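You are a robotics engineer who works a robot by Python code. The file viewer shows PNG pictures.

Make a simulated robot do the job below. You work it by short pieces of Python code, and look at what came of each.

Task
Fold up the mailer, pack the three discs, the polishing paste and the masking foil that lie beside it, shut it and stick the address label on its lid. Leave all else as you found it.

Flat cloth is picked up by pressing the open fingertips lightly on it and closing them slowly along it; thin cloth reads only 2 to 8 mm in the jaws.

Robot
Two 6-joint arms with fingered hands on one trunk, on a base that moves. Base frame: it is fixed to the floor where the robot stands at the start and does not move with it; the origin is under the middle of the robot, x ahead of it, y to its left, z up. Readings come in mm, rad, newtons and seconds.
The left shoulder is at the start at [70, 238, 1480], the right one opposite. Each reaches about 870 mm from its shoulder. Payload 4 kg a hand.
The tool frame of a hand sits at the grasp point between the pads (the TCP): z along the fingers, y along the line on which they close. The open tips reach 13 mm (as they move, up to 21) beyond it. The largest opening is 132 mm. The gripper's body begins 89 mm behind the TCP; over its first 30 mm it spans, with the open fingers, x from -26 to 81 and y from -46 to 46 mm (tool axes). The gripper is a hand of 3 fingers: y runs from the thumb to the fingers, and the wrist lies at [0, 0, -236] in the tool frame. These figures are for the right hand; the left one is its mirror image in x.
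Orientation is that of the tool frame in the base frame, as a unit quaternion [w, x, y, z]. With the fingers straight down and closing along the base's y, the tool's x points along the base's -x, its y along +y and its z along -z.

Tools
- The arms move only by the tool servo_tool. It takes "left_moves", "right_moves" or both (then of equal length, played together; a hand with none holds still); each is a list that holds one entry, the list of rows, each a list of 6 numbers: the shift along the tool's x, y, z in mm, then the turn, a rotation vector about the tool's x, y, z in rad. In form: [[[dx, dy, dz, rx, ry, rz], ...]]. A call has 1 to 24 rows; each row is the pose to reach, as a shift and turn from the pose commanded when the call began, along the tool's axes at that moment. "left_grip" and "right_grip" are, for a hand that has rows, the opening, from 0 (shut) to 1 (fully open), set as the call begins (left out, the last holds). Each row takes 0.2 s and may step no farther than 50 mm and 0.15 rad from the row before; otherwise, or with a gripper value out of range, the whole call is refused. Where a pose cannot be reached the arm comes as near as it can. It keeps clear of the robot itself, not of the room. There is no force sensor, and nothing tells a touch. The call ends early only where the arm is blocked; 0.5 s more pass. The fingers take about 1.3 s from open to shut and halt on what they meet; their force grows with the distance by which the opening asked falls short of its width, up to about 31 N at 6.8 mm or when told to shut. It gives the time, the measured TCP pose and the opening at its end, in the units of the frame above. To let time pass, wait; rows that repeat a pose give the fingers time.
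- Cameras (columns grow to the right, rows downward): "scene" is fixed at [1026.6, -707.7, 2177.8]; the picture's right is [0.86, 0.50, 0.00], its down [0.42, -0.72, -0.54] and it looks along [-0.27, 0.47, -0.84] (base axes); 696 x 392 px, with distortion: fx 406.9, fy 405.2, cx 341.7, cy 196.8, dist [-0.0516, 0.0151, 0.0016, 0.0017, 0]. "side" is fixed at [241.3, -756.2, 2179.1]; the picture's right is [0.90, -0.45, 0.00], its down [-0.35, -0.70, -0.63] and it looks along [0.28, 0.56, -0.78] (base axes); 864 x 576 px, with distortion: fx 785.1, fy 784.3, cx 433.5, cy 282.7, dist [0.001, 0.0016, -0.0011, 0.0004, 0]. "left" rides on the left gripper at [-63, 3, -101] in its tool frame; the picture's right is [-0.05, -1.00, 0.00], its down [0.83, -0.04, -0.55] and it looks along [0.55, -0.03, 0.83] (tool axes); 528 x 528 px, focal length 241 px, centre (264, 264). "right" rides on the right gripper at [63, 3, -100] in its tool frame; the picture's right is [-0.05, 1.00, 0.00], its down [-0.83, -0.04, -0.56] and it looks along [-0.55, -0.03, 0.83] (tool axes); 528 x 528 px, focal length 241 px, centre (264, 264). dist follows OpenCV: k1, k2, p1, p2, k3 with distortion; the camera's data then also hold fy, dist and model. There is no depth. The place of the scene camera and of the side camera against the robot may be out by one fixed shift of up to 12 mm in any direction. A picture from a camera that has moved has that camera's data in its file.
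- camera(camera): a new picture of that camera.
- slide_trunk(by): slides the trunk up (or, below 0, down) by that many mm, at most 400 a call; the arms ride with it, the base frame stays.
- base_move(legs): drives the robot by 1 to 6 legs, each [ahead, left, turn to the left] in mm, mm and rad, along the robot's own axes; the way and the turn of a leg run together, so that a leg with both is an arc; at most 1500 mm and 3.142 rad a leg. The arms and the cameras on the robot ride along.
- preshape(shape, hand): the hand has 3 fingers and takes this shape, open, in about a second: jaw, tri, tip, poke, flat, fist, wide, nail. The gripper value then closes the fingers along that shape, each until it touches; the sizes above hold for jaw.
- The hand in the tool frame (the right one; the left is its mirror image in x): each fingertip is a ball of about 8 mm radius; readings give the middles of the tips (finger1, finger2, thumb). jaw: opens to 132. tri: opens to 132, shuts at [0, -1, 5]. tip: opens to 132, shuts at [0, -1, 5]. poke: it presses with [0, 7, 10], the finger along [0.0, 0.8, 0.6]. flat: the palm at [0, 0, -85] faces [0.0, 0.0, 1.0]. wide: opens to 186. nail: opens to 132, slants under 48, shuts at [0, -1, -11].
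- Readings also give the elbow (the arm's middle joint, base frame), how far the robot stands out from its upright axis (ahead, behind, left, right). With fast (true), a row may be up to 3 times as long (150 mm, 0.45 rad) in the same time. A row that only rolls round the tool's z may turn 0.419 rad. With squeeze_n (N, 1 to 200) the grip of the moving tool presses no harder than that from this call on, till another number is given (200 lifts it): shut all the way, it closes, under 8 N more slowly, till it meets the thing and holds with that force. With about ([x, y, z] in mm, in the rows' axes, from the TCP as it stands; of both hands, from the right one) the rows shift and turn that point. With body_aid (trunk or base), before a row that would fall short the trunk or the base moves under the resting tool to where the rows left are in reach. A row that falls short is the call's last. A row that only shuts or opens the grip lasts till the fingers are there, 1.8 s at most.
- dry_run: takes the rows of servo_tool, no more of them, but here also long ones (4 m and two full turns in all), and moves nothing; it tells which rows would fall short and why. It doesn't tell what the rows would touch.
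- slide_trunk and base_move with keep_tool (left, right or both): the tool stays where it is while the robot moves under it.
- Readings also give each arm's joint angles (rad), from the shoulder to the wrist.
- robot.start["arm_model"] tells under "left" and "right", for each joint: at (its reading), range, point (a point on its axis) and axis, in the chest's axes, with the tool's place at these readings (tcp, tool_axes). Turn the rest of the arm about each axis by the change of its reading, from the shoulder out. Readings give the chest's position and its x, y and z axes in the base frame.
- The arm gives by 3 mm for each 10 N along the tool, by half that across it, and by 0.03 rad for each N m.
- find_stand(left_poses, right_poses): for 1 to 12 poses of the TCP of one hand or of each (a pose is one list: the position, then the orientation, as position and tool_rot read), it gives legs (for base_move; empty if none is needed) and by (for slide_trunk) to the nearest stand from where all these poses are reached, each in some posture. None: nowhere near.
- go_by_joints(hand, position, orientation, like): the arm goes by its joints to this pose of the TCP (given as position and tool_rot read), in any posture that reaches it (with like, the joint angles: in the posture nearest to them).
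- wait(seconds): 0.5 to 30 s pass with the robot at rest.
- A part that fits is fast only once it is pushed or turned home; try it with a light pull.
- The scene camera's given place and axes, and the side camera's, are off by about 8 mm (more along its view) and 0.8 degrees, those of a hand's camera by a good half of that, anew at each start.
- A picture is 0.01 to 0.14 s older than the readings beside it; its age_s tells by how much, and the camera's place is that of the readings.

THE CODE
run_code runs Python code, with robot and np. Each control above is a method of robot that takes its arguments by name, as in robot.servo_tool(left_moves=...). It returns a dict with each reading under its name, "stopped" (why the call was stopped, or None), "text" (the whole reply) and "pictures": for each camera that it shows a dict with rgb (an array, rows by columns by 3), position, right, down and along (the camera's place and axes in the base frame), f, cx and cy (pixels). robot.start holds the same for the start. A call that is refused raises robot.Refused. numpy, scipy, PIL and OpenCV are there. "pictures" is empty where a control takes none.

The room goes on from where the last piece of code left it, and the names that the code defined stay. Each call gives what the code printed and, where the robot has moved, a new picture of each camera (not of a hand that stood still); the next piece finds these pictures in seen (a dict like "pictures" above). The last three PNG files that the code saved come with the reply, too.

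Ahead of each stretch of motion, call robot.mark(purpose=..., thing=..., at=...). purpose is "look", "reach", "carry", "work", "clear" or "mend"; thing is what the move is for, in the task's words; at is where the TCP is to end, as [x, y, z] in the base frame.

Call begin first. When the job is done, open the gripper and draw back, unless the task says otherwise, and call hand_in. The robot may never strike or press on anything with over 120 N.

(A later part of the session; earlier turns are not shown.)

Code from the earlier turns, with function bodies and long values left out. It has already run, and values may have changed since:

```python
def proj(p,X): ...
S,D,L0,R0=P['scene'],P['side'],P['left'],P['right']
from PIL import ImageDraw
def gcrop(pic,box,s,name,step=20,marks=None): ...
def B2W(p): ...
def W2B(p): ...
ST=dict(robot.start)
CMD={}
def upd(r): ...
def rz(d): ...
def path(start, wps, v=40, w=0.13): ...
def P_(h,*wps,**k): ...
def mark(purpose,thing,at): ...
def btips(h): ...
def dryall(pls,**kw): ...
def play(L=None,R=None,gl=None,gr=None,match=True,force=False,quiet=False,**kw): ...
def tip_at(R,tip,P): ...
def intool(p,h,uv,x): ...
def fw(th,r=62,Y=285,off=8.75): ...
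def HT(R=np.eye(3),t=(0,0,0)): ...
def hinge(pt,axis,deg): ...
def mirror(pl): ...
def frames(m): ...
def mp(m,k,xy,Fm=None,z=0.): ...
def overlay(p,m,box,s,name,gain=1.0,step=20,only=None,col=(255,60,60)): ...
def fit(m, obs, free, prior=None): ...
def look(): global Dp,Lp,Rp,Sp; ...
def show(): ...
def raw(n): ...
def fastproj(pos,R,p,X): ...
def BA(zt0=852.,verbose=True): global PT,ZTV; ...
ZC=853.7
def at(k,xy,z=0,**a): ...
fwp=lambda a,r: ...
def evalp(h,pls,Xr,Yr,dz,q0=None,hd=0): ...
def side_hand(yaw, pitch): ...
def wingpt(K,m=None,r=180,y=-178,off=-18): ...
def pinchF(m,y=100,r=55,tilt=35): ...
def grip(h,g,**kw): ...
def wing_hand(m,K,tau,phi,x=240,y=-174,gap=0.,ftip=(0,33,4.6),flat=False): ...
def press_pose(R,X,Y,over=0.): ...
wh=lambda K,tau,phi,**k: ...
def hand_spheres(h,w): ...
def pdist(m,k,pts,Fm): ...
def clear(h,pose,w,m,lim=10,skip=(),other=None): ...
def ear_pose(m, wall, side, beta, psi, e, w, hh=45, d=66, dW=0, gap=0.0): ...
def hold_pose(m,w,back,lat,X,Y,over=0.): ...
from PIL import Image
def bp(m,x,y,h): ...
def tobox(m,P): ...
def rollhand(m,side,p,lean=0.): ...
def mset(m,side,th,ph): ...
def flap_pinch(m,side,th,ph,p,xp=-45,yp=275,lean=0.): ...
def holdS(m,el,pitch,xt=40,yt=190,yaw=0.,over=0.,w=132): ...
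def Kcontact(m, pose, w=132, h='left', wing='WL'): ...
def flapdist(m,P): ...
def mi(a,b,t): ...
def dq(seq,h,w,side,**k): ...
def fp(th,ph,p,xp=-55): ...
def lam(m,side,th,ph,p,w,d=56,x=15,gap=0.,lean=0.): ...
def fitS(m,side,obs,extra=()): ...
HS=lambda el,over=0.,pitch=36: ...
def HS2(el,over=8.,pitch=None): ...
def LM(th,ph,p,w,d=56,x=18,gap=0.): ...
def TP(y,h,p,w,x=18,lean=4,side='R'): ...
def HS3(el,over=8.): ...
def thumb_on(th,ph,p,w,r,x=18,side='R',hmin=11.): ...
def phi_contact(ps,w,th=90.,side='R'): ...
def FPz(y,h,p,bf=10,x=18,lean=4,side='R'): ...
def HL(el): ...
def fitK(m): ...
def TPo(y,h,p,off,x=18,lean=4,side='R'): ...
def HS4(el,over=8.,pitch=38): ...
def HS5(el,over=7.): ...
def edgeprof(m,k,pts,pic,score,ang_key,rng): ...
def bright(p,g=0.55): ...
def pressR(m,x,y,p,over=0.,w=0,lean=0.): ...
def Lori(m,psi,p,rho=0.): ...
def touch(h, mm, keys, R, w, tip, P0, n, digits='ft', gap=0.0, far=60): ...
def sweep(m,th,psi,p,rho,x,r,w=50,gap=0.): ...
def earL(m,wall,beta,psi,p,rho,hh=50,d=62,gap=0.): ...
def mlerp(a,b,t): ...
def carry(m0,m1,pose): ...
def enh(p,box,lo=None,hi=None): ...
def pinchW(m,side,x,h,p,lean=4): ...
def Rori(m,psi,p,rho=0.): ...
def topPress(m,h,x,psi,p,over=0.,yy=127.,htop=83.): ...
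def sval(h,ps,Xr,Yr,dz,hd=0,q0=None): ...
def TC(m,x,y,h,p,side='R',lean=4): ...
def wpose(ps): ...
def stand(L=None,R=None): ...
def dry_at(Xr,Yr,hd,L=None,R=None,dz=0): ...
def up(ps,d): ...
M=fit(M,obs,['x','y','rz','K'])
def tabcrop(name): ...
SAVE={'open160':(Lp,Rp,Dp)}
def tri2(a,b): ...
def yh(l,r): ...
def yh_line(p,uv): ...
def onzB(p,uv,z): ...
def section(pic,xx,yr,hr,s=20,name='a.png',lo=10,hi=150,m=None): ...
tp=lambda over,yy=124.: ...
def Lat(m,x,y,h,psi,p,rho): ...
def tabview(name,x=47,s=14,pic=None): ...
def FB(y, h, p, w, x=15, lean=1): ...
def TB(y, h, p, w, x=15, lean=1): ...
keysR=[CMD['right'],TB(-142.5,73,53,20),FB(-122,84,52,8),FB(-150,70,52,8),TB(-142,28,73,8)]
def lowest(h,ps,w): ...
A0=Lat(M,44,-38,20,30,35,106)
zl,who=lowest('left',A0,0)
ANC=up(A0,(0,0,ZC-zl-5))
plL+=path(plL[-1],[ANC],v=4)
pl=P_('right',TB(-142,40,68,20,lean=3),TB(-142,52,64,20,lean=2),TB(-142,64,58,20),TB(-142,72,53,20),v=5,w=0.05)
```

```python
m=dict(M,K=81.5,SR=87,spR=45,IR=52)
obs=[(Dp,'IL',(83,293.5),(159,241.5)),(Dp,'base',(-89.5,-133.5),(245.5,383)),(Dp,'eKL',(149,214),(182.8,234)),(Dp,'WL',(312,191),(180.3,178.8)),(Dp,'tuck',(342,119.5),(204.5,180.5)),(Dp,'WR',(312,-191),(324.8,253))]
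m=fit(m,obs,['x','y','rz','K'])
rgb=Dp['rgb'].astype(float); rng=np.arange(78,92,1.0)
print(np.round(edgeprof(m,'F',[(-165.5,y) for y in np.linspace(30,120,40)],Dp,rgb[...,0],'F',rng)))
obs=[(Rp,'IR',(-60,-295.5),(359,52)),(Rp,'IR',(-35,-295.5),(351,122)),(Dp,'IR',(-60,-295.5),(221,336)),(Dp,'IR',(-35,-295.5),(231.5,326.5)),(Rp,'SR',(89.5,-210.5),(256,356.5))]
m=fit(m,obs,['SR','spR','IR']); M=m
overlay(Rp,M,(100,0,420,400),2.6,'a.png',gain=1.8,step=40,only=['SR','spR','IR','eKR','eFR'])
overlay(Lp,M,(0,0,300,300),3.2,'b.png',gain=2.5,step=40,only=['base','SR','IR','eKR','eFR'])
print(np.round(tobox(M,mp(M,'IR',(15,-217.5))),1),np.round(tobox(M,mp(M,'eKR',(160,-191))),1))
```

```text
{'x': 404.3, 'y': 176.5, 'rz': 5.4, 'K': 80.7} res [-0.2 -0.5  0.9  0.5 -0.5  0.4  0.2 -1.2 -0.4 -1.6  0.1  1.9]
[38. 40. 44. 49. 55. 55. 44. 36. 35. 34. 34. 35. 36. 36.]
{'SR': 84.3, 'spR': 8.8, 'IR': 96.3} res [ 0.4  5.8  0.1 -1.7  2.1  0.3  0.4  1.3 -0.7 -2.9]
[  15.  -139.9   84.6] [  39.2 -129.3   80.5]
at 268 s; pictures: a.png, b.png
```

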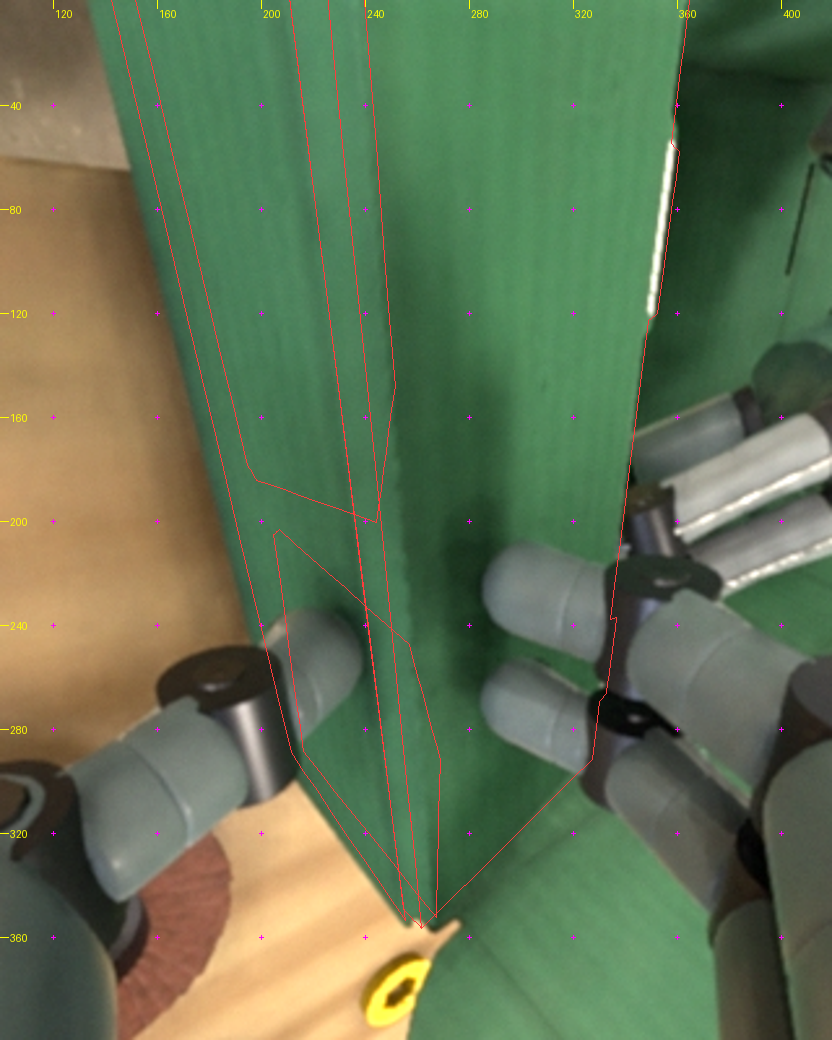

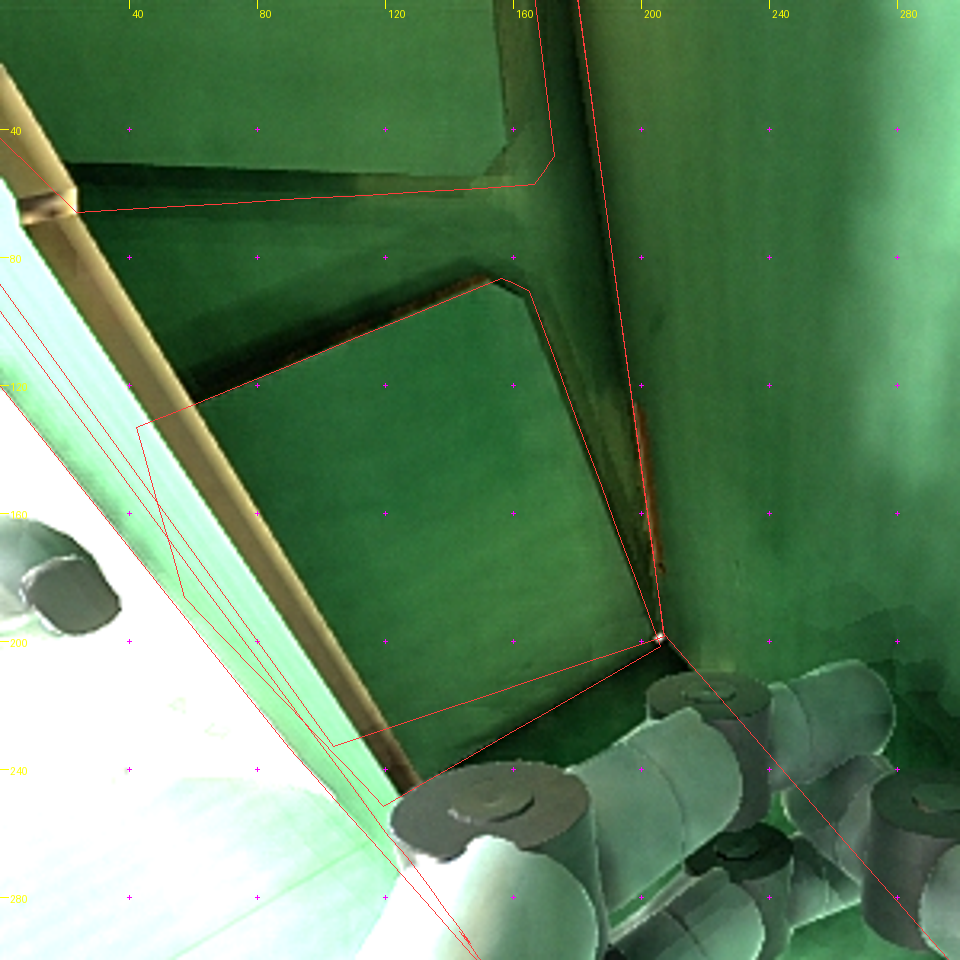

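```python
print(np.round([tobox(M,t) for t in btips('right')],1))
pl=P_('right',TB(-146.5,75,50,14),TB(-146.5,77,48,6),v=3,w=0.03)
mark('mend','mailer',TB(-153,63,48,6)[0])
play(R=pl,gr=6/132,squeeze_n=10,quiet=True)
print(np.round([tobox(M,t) for t in btips('right')],1),ST['right_fingertips'],ST['right_width'])
look(); gcrop(bright(Rp),(130,100,400,400),3,'a.png',step=20)
```

```text
[[   0.3 -116.5   91.6]
 [  24.7 -117.6   93.1]
 [  12.6 -148.3   69.8]]
[[   3.1 -134.    91.4]
 [  26.5 -134.2   90.7]
 [  15.  -149.7   79.3]] [[11.8, 9.0, 3.1], [-11.6, 8.3, 3.9], [-0.2, -10.8, 1.9]] 9.5
at 270 s; pictures: scene, right, side, a.png
```

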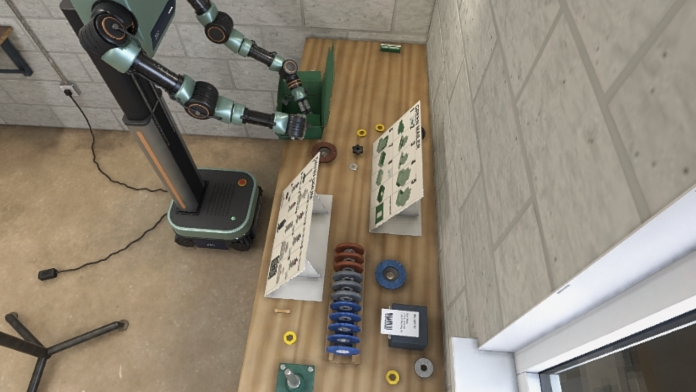

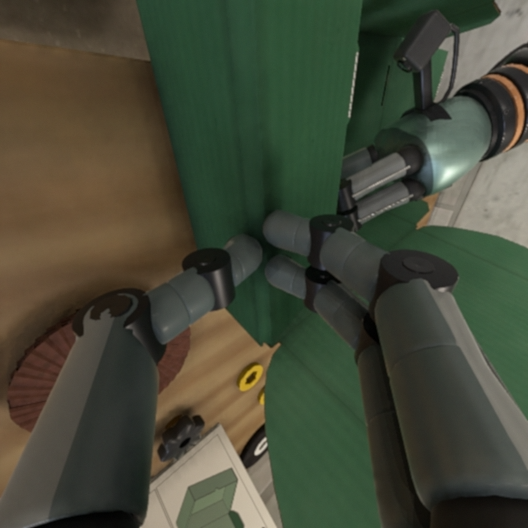

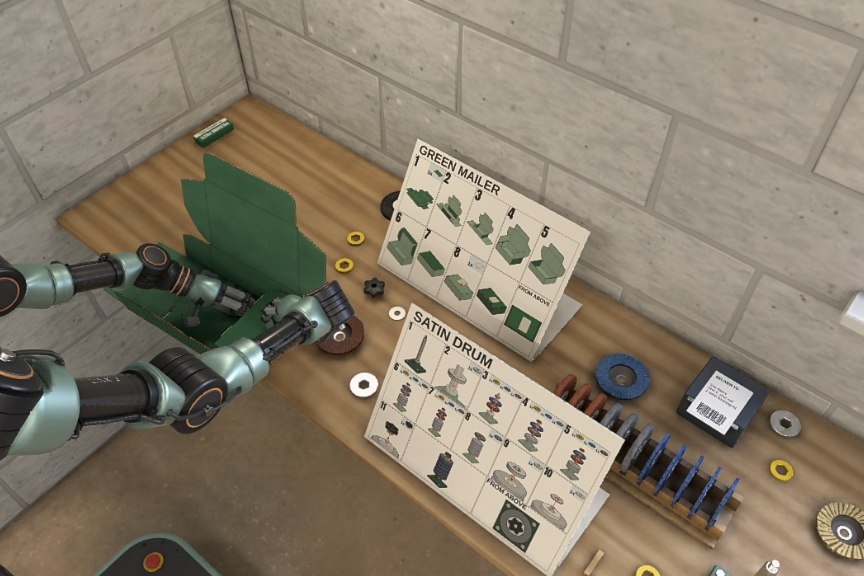

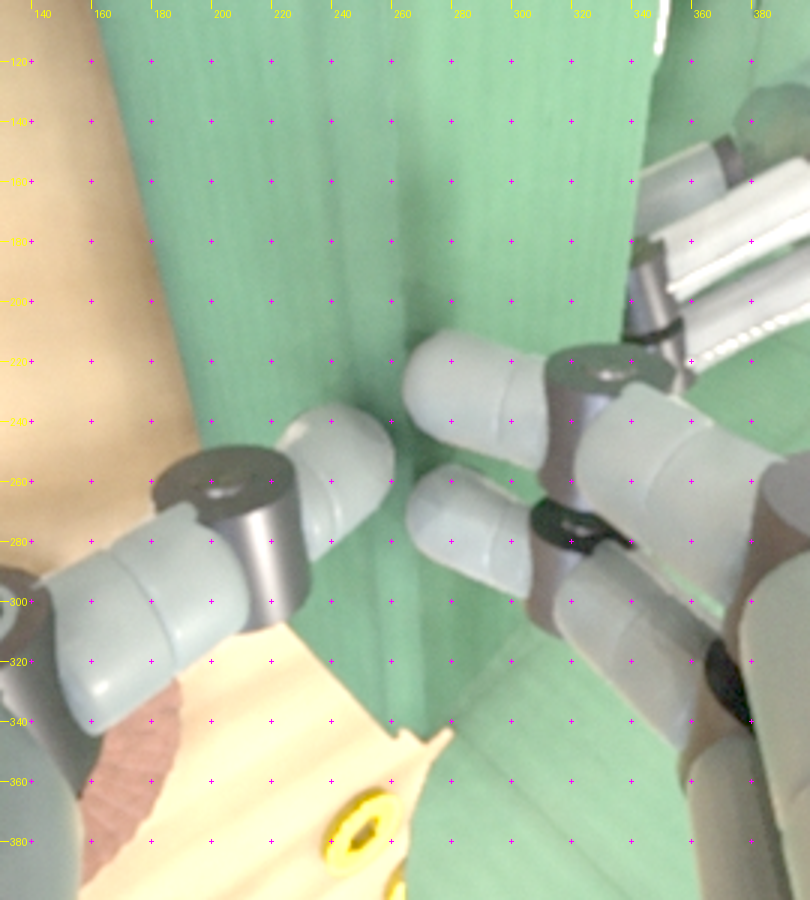

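```python
p0,R0_=CMD['right']; yb=rz(M['rz'])@np.array([0,1.,0]); zb=np.array([0,0,1.])
def rel(dy,dh): return (p0+yb*dy+zb*dh,R0_)
pl=P_('right',rel(-1,-7),rel(-5,-13),rel(-10,-17),v=2.5)
mark('work','mailer',pl[-1][0])
play(R=pl)
def rep():
    global Lp,Rp,Dp,Sp
    print(np.round([tobox(M,t) for t in btips('right')],1).tolist(),ST['right_fingertips'],ST['right_width']); look()
rep(); SAVE['q1']=(Lp,Rp,Dp)
gcrop(bright(Rp),(130,0,430,400),2.5,'a.png',step=20)
gcrop(bright(Lp),(0,0,300,300),3,'b.png',step=40)
overlay(Dp,M,(90,150,330,390),4.2,'c.png',gain=1.6)
```

```text
left p [451.9 138.6 868.7] cmd-meas [-1.1  1.3 -3.6] dang 0.5 w 0.0 q [0.384, -0.038, 0.0, 0.641, 1.175, -0.771, -2.037]
right p [433.8  31.3 933.4] cmd-meas [ -0.5  -3.2 -10. ] dang 1.3 w 7.3 q [0.651, -0.04, 0.0, 0.564, 0.75, -1.333, -1.866]
chest [-130.1   80.7 1480.1] [-0.03, -0.06, 0.27]
[[3.6, -129.8, 87.4], [27.6, -130.4, 87.3], [15.7, -153.6, 69.4]] [[12.1, 17.6, 6.8], [-11.9, 17.0, 6.9], [0.1, -12.1, 3.8]] 7.3
at 273 s; pictures: scene, right, side, a.png, b.png, c.png
```

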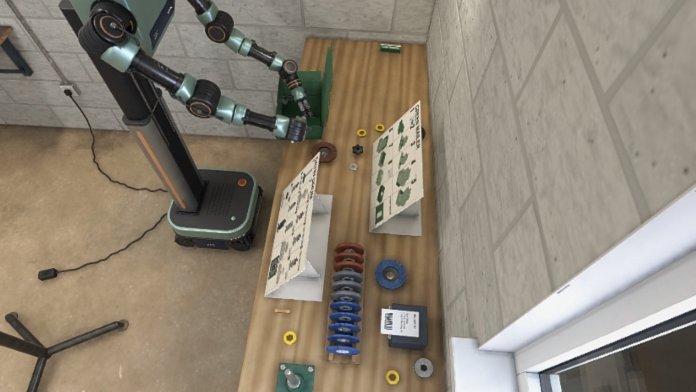

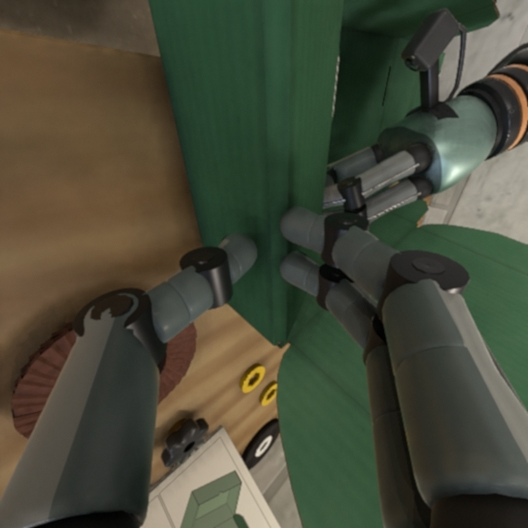

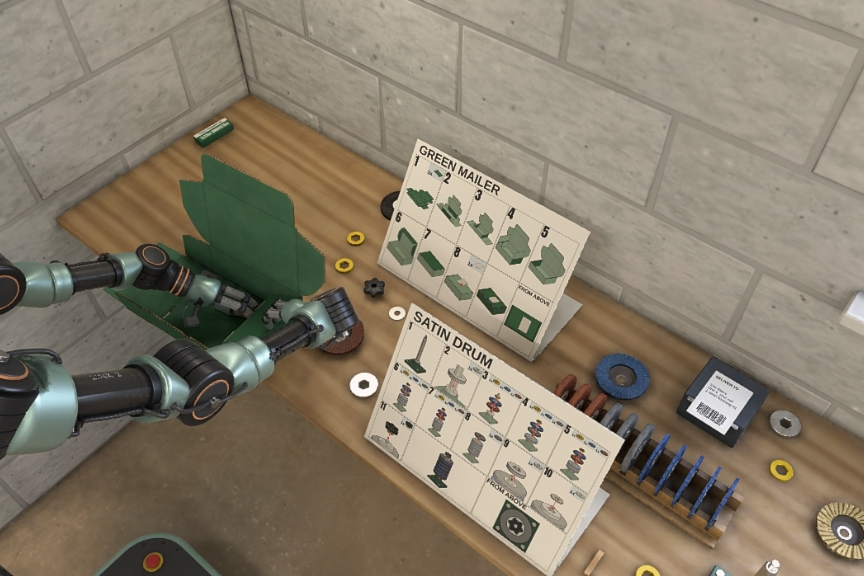

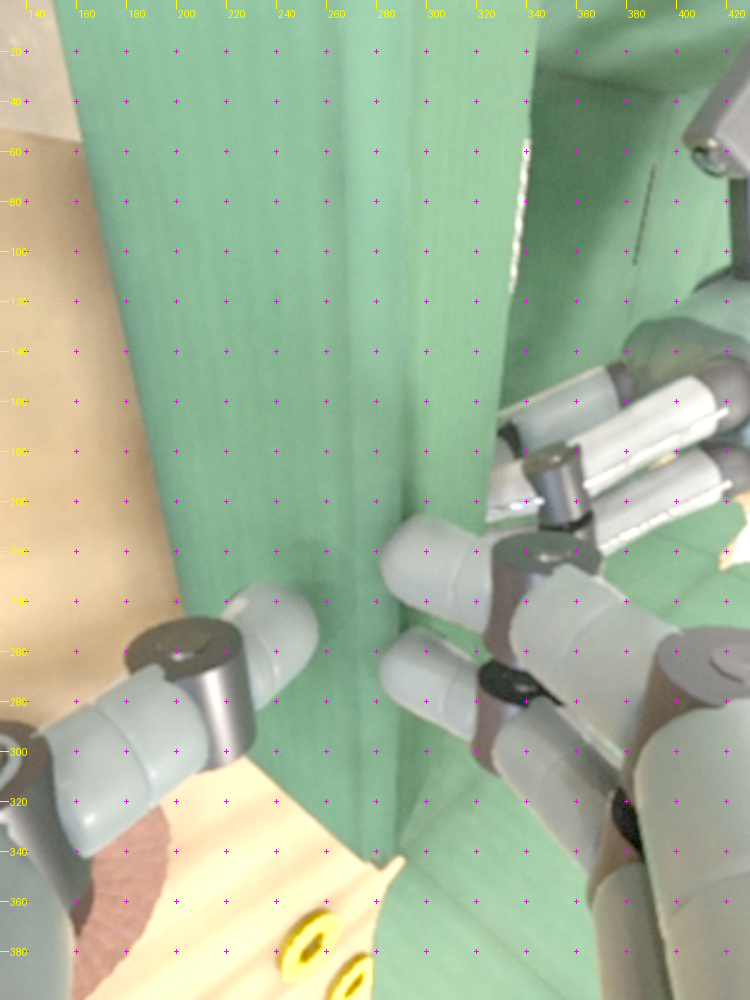

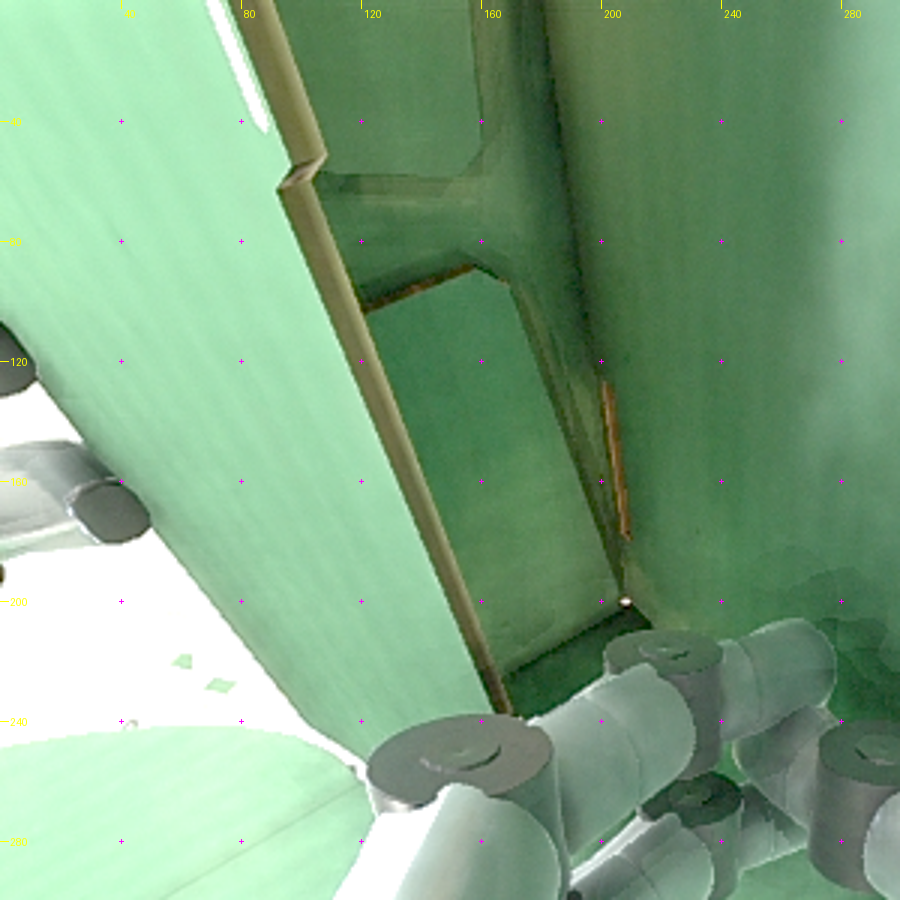

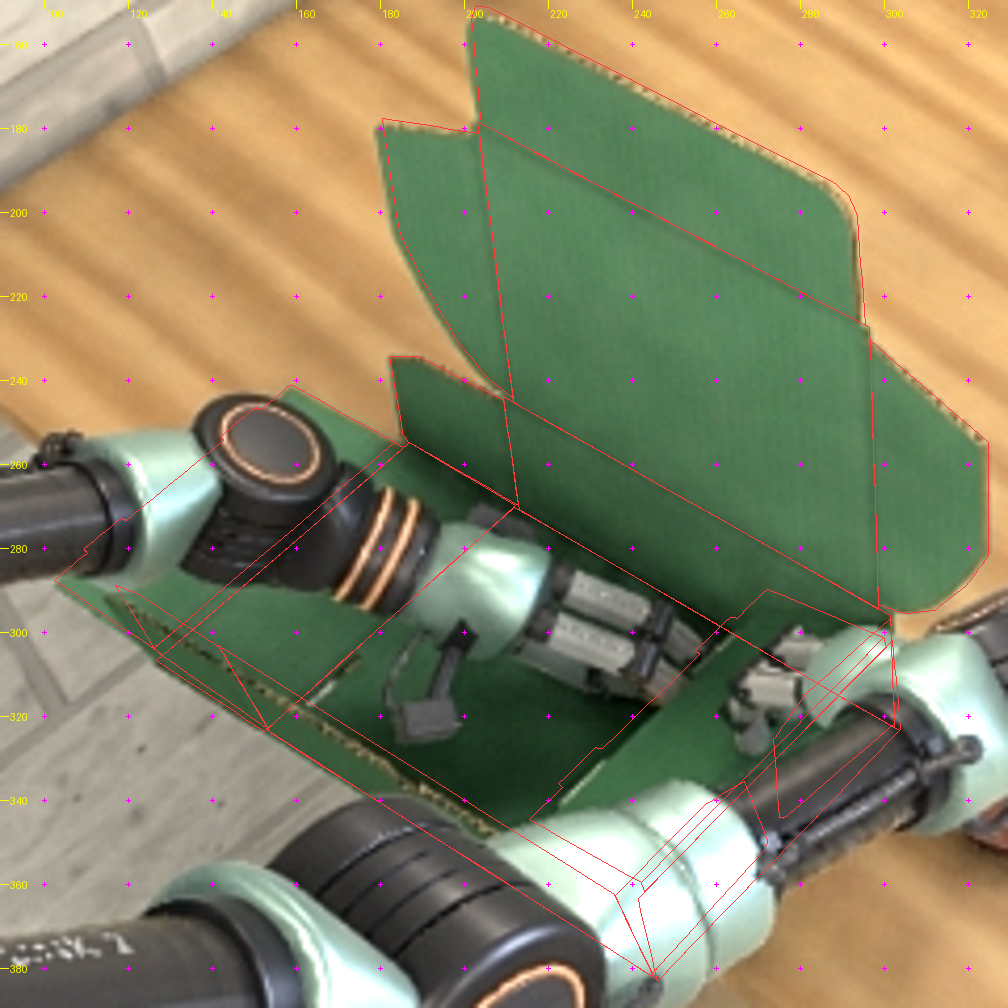

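```python
pl=P_('right',rel(-5,-4),rel(-7,-1),rel(-14,-3),v=2.5)
mark('mend','mailer',pl[-1][0])
play(R=pl)
rep(); SAVE['q2']=(Lp,Rp,Dp)
gcrop(bright(Rp),(130,0,430,400),2.5,'a.png',step=20)
gcrop(bright(Lp),(0,0,300,300),3,'b.png',step=40)
overlay(Dp,M,(90,150,330,390),4.2,'c.png',gain=1.6)
```

```text
left p [452.8 139.2 866.8] cmd-meas [-1.9  0.7 -1.7] dang 0.9 w 0.0 q [0.372, -0.04, 0.0, 0.668, 1.15, -0.771, -2.007]
right p [435.1  21.8 940.2] cmd-meas [-1.4  2.3 -2.8] dang 0.4 w 5.1 q [0.607, -0.033, 0.0, 0.679, 0.726, -1.382, -1.812]
chest [-128.    79.4 1479.5] [0.02, 0.06, 0.26]
[[4.4, -148.3, 89.8], [28.1, -147.6, 89.7], [16.2, -162.4, 76.9]] [[11.8, 8.0, 3.7], [-11.9, 8.5, 4.7], [0.0, -11.1, 4.0]] 5.1
at 277 s; pictures: scene, right, side, a.png, b.png, c.png
```

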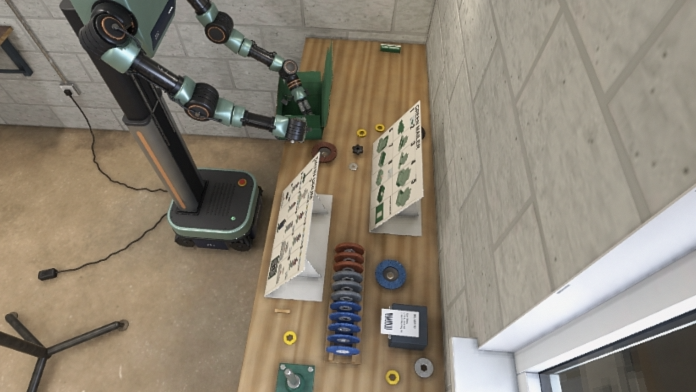

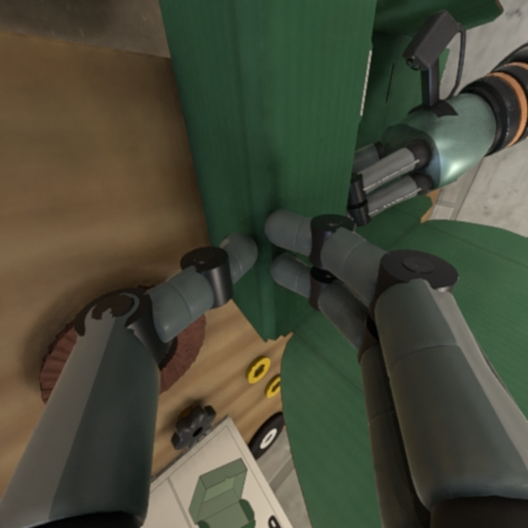

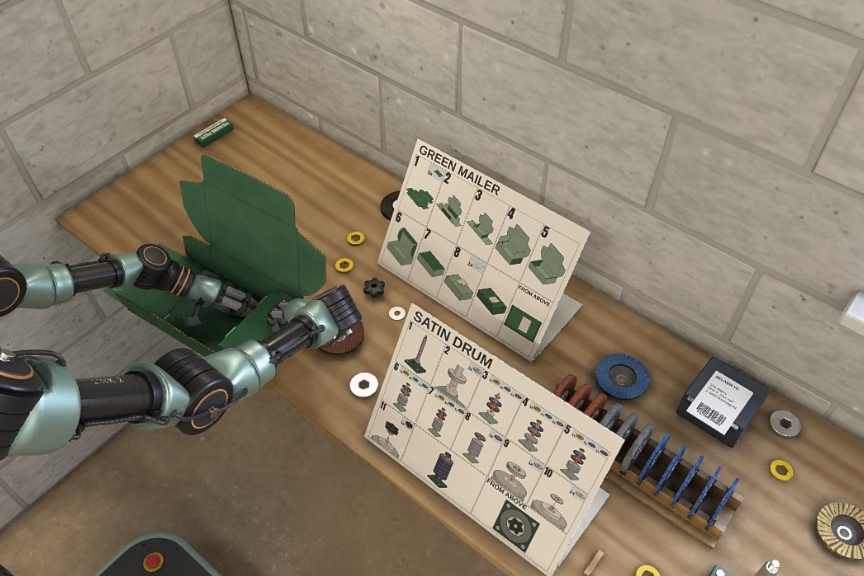

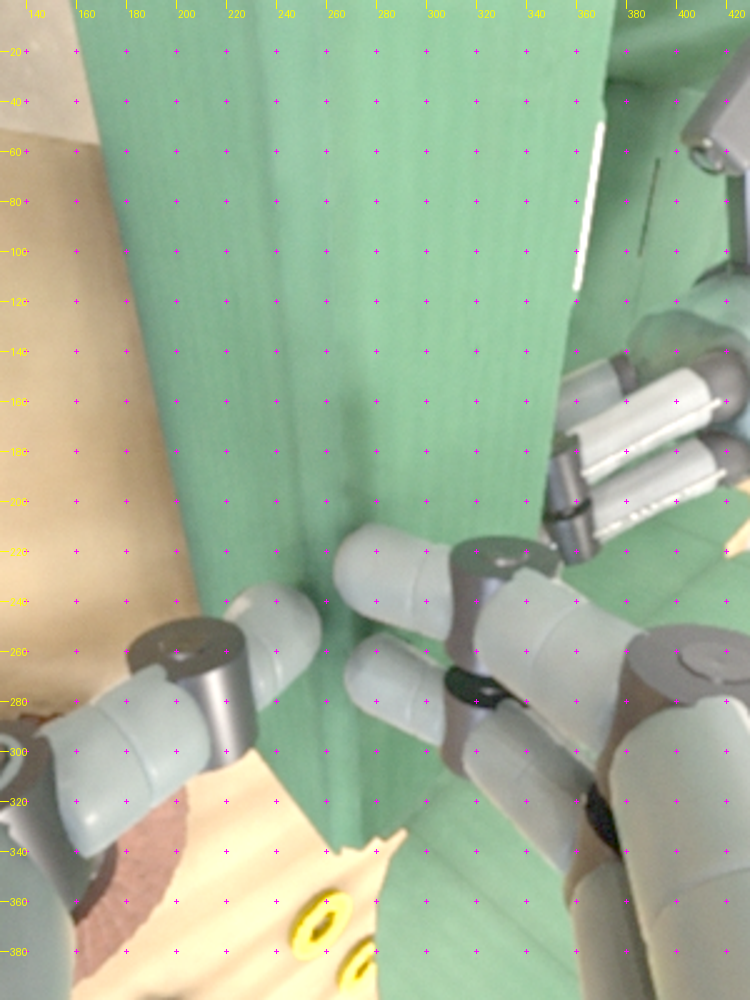

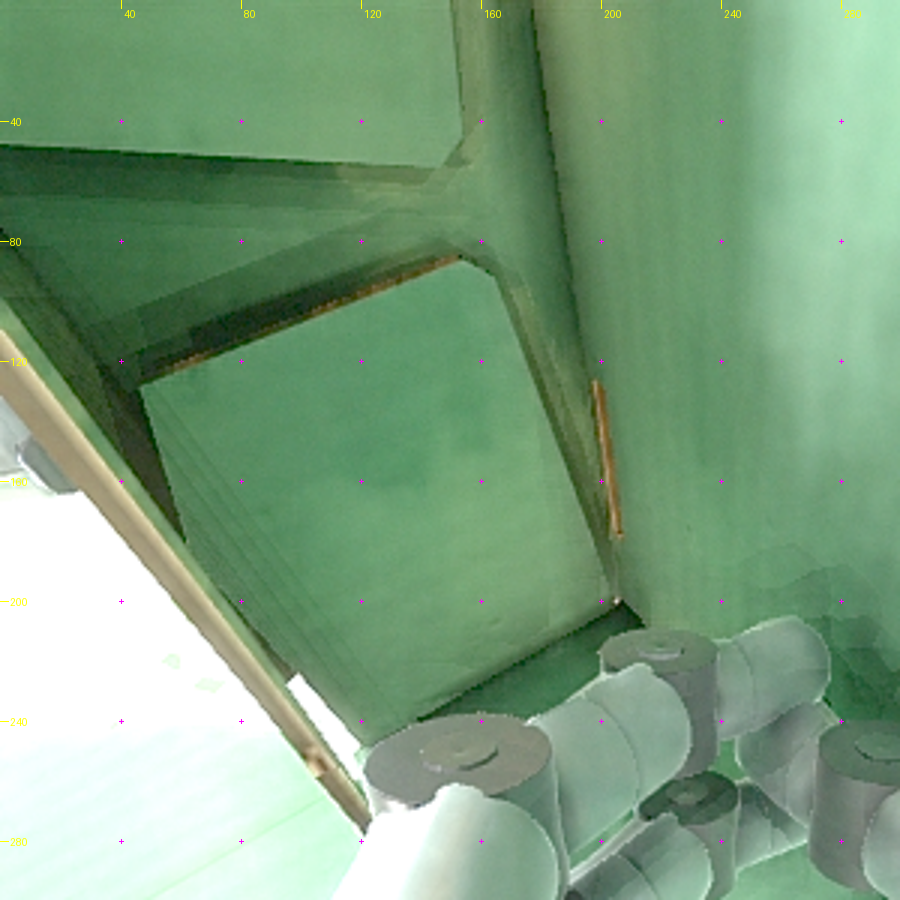

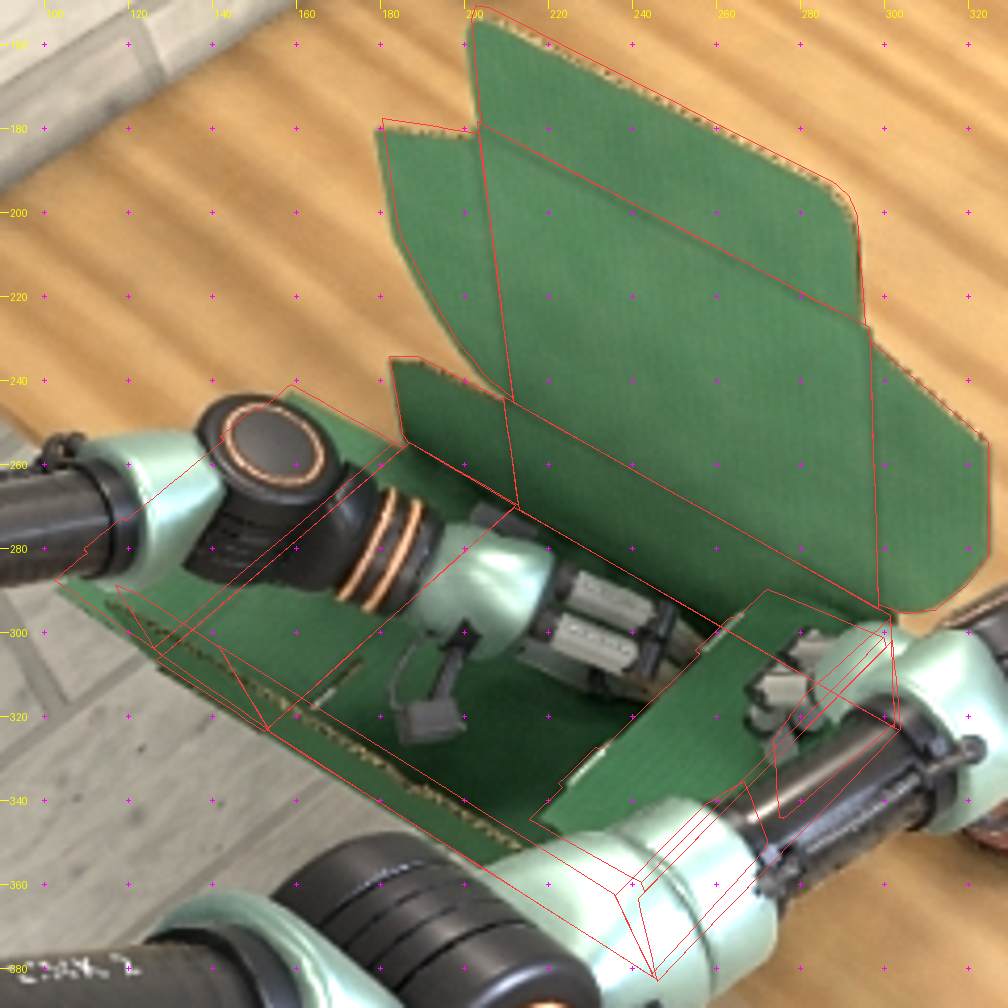

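```python
def FB2(y,h,p,x=16): 
    R=rollhand(M,'R',p,1); return tip_at(R,(0,10,4.5),bp(M,x,y,h)),R
print(np.round(tobox(M,CMD['right'][0]+CMD['right'][1]@np.array([0,10,4.5])),1))
pl=P_('right',FB2(-146,84,53),FB2(-148,78,59),FB2(-149.5,72,61),v=2.5,w=0.05)
mark('work','mailer',pl[-1][0])
play(R=pl,squeeze_n=200)
rep(); SAVE['q3']=(Lp,Rp,Dp)
gcrop(bright(Rp),(130,0,430,400),2.5,'a.png',step=20)
section(Rp,84,(-170,-120),(55,100),18,'b.png')
overlay(Dp,M,(90,150,330,390),4.2,'c.png',gain=1.6)
```

```text
[  15.  -144.1   87.9]
left p [450.4 139.1 867.7] cmd-meas [ 0.4  0.7 -2.6] dang 0.3 w 0.0 q [0.384, -0.038, 0.0, 0.639, 1.178, -0.77, -2.039]
right p [435.4  19.  940.9] cmd-meas [ -0.1  -0.7 -16.9] dang 1.7 w 6.0 q [0.576, -0.098, 0.0, 0.812, 0.461, -1.414, -1.693]
chest [-132.8   79.8 1479.2] [-0.0, -0.13, 0.27]
[[3.9, -146.1, 90.1], [27.9, -146.0, 89.2], [17.2, -167.1, 78.8]] [[12.1, 13.0, 4.9], [-11.8, 12.3, 6.2], [-1.0, -11.0, 4.2]] 6.0
at 280 s; pictures: scene, right, side, a.png, b.png, c.png
```

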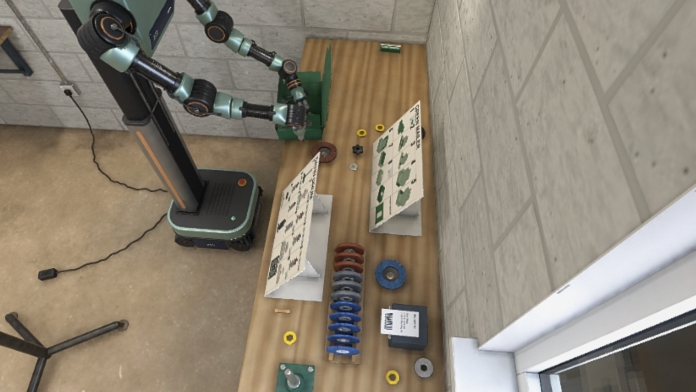

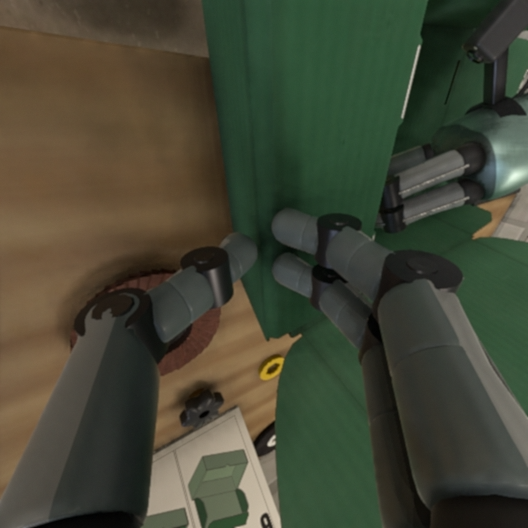

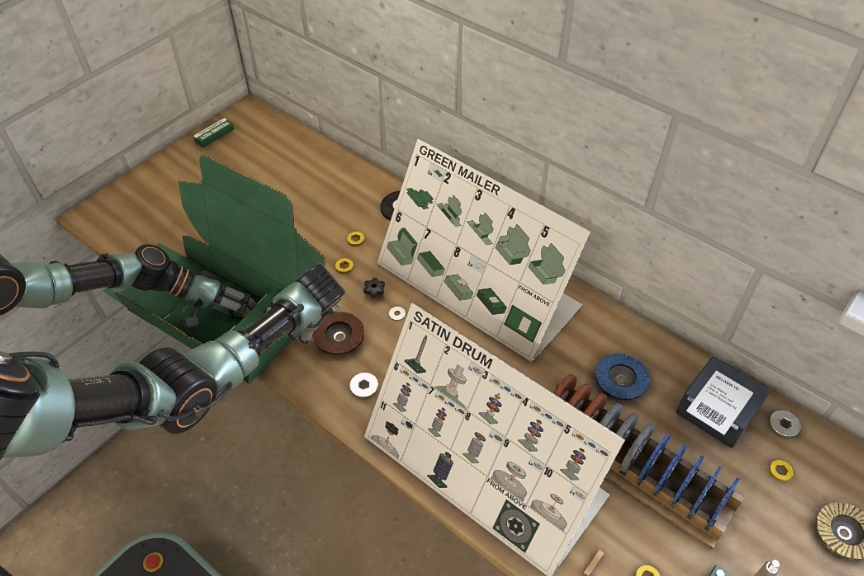

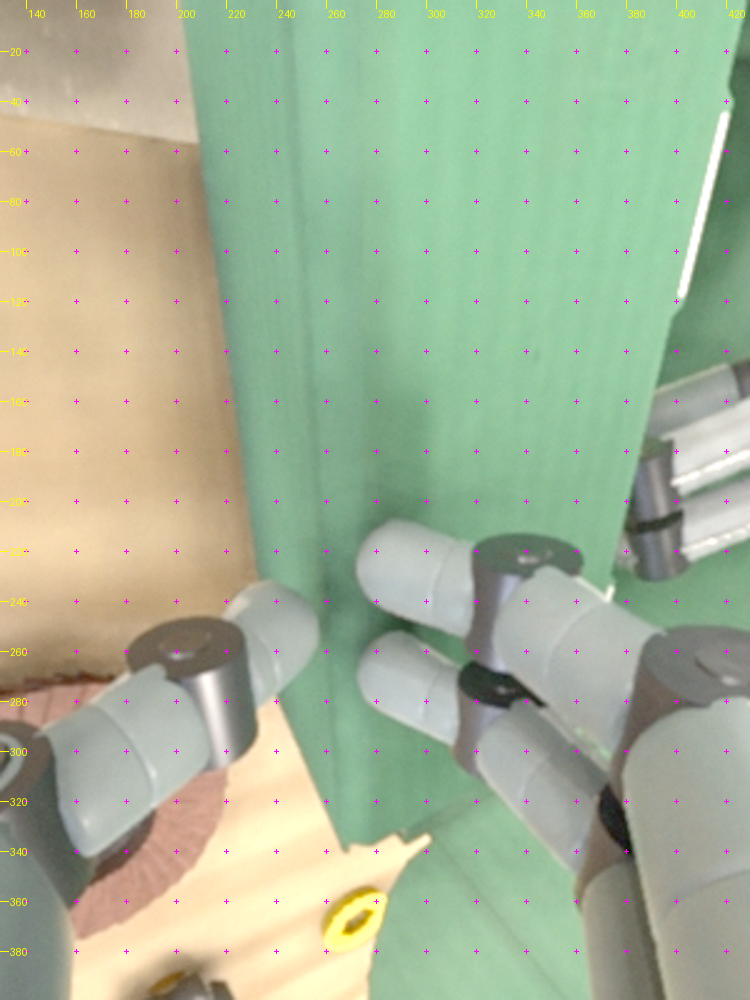

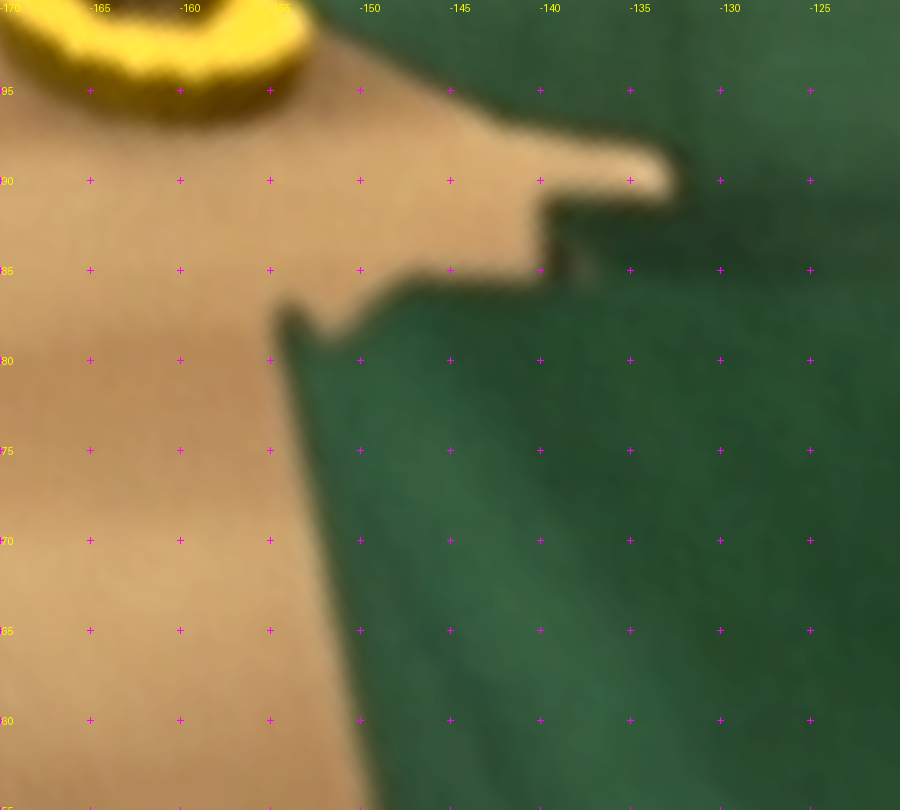

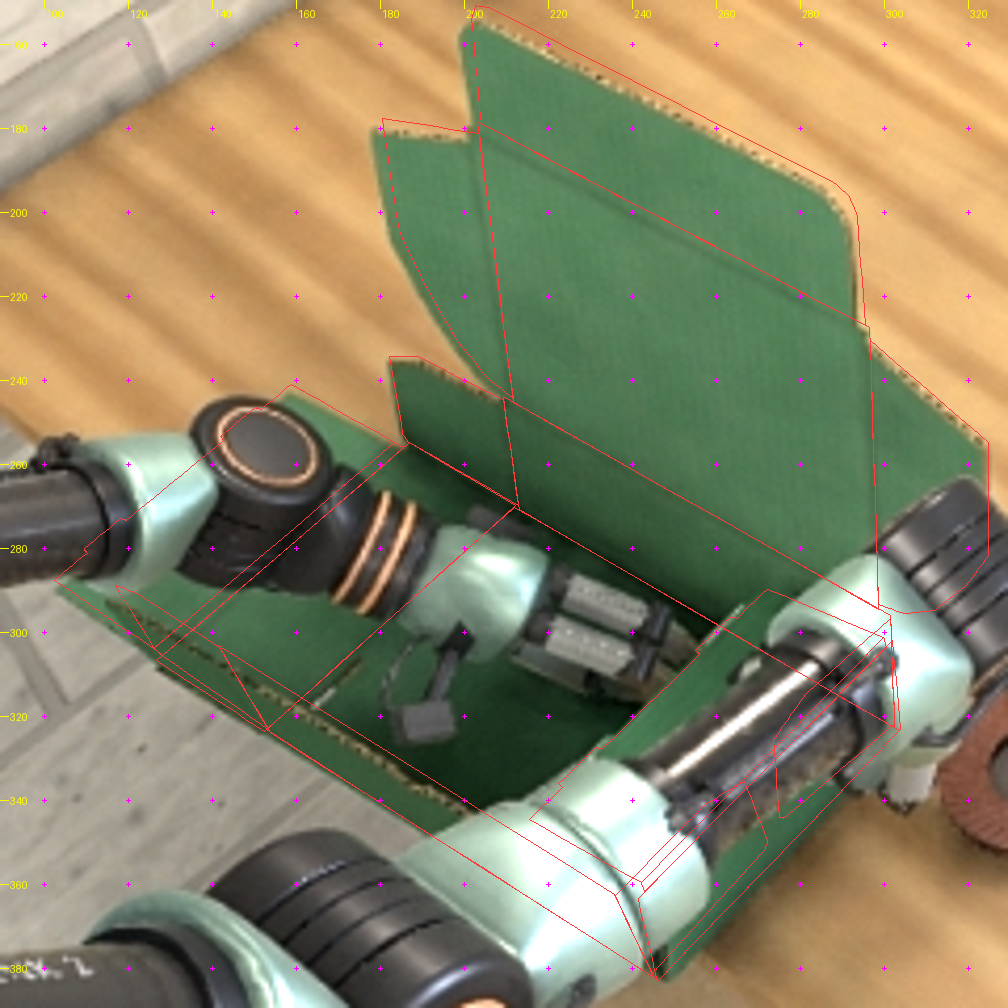

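```python
ims=[]
for nm in ['R110','R155','Rmax','Rk','R95','Lmax']:
    im=Image.fromarray(bright(globals()[nm],0.7)); ImageDraw.Draw(im).text((5,5),nm,fill=(255,0,0)); ims.append(im)
W_=Image.new('RGB',(528*3,528*2))
for i,im in enumerate(ims): W_.paste(im,((i%3)*528,(i//3)*528))
W_.save('a.png')
gcrop(D,(425,140,590,340),6,'b.png',step=0)
```

```text
at 280 s; pictures: a.png, b.png
```

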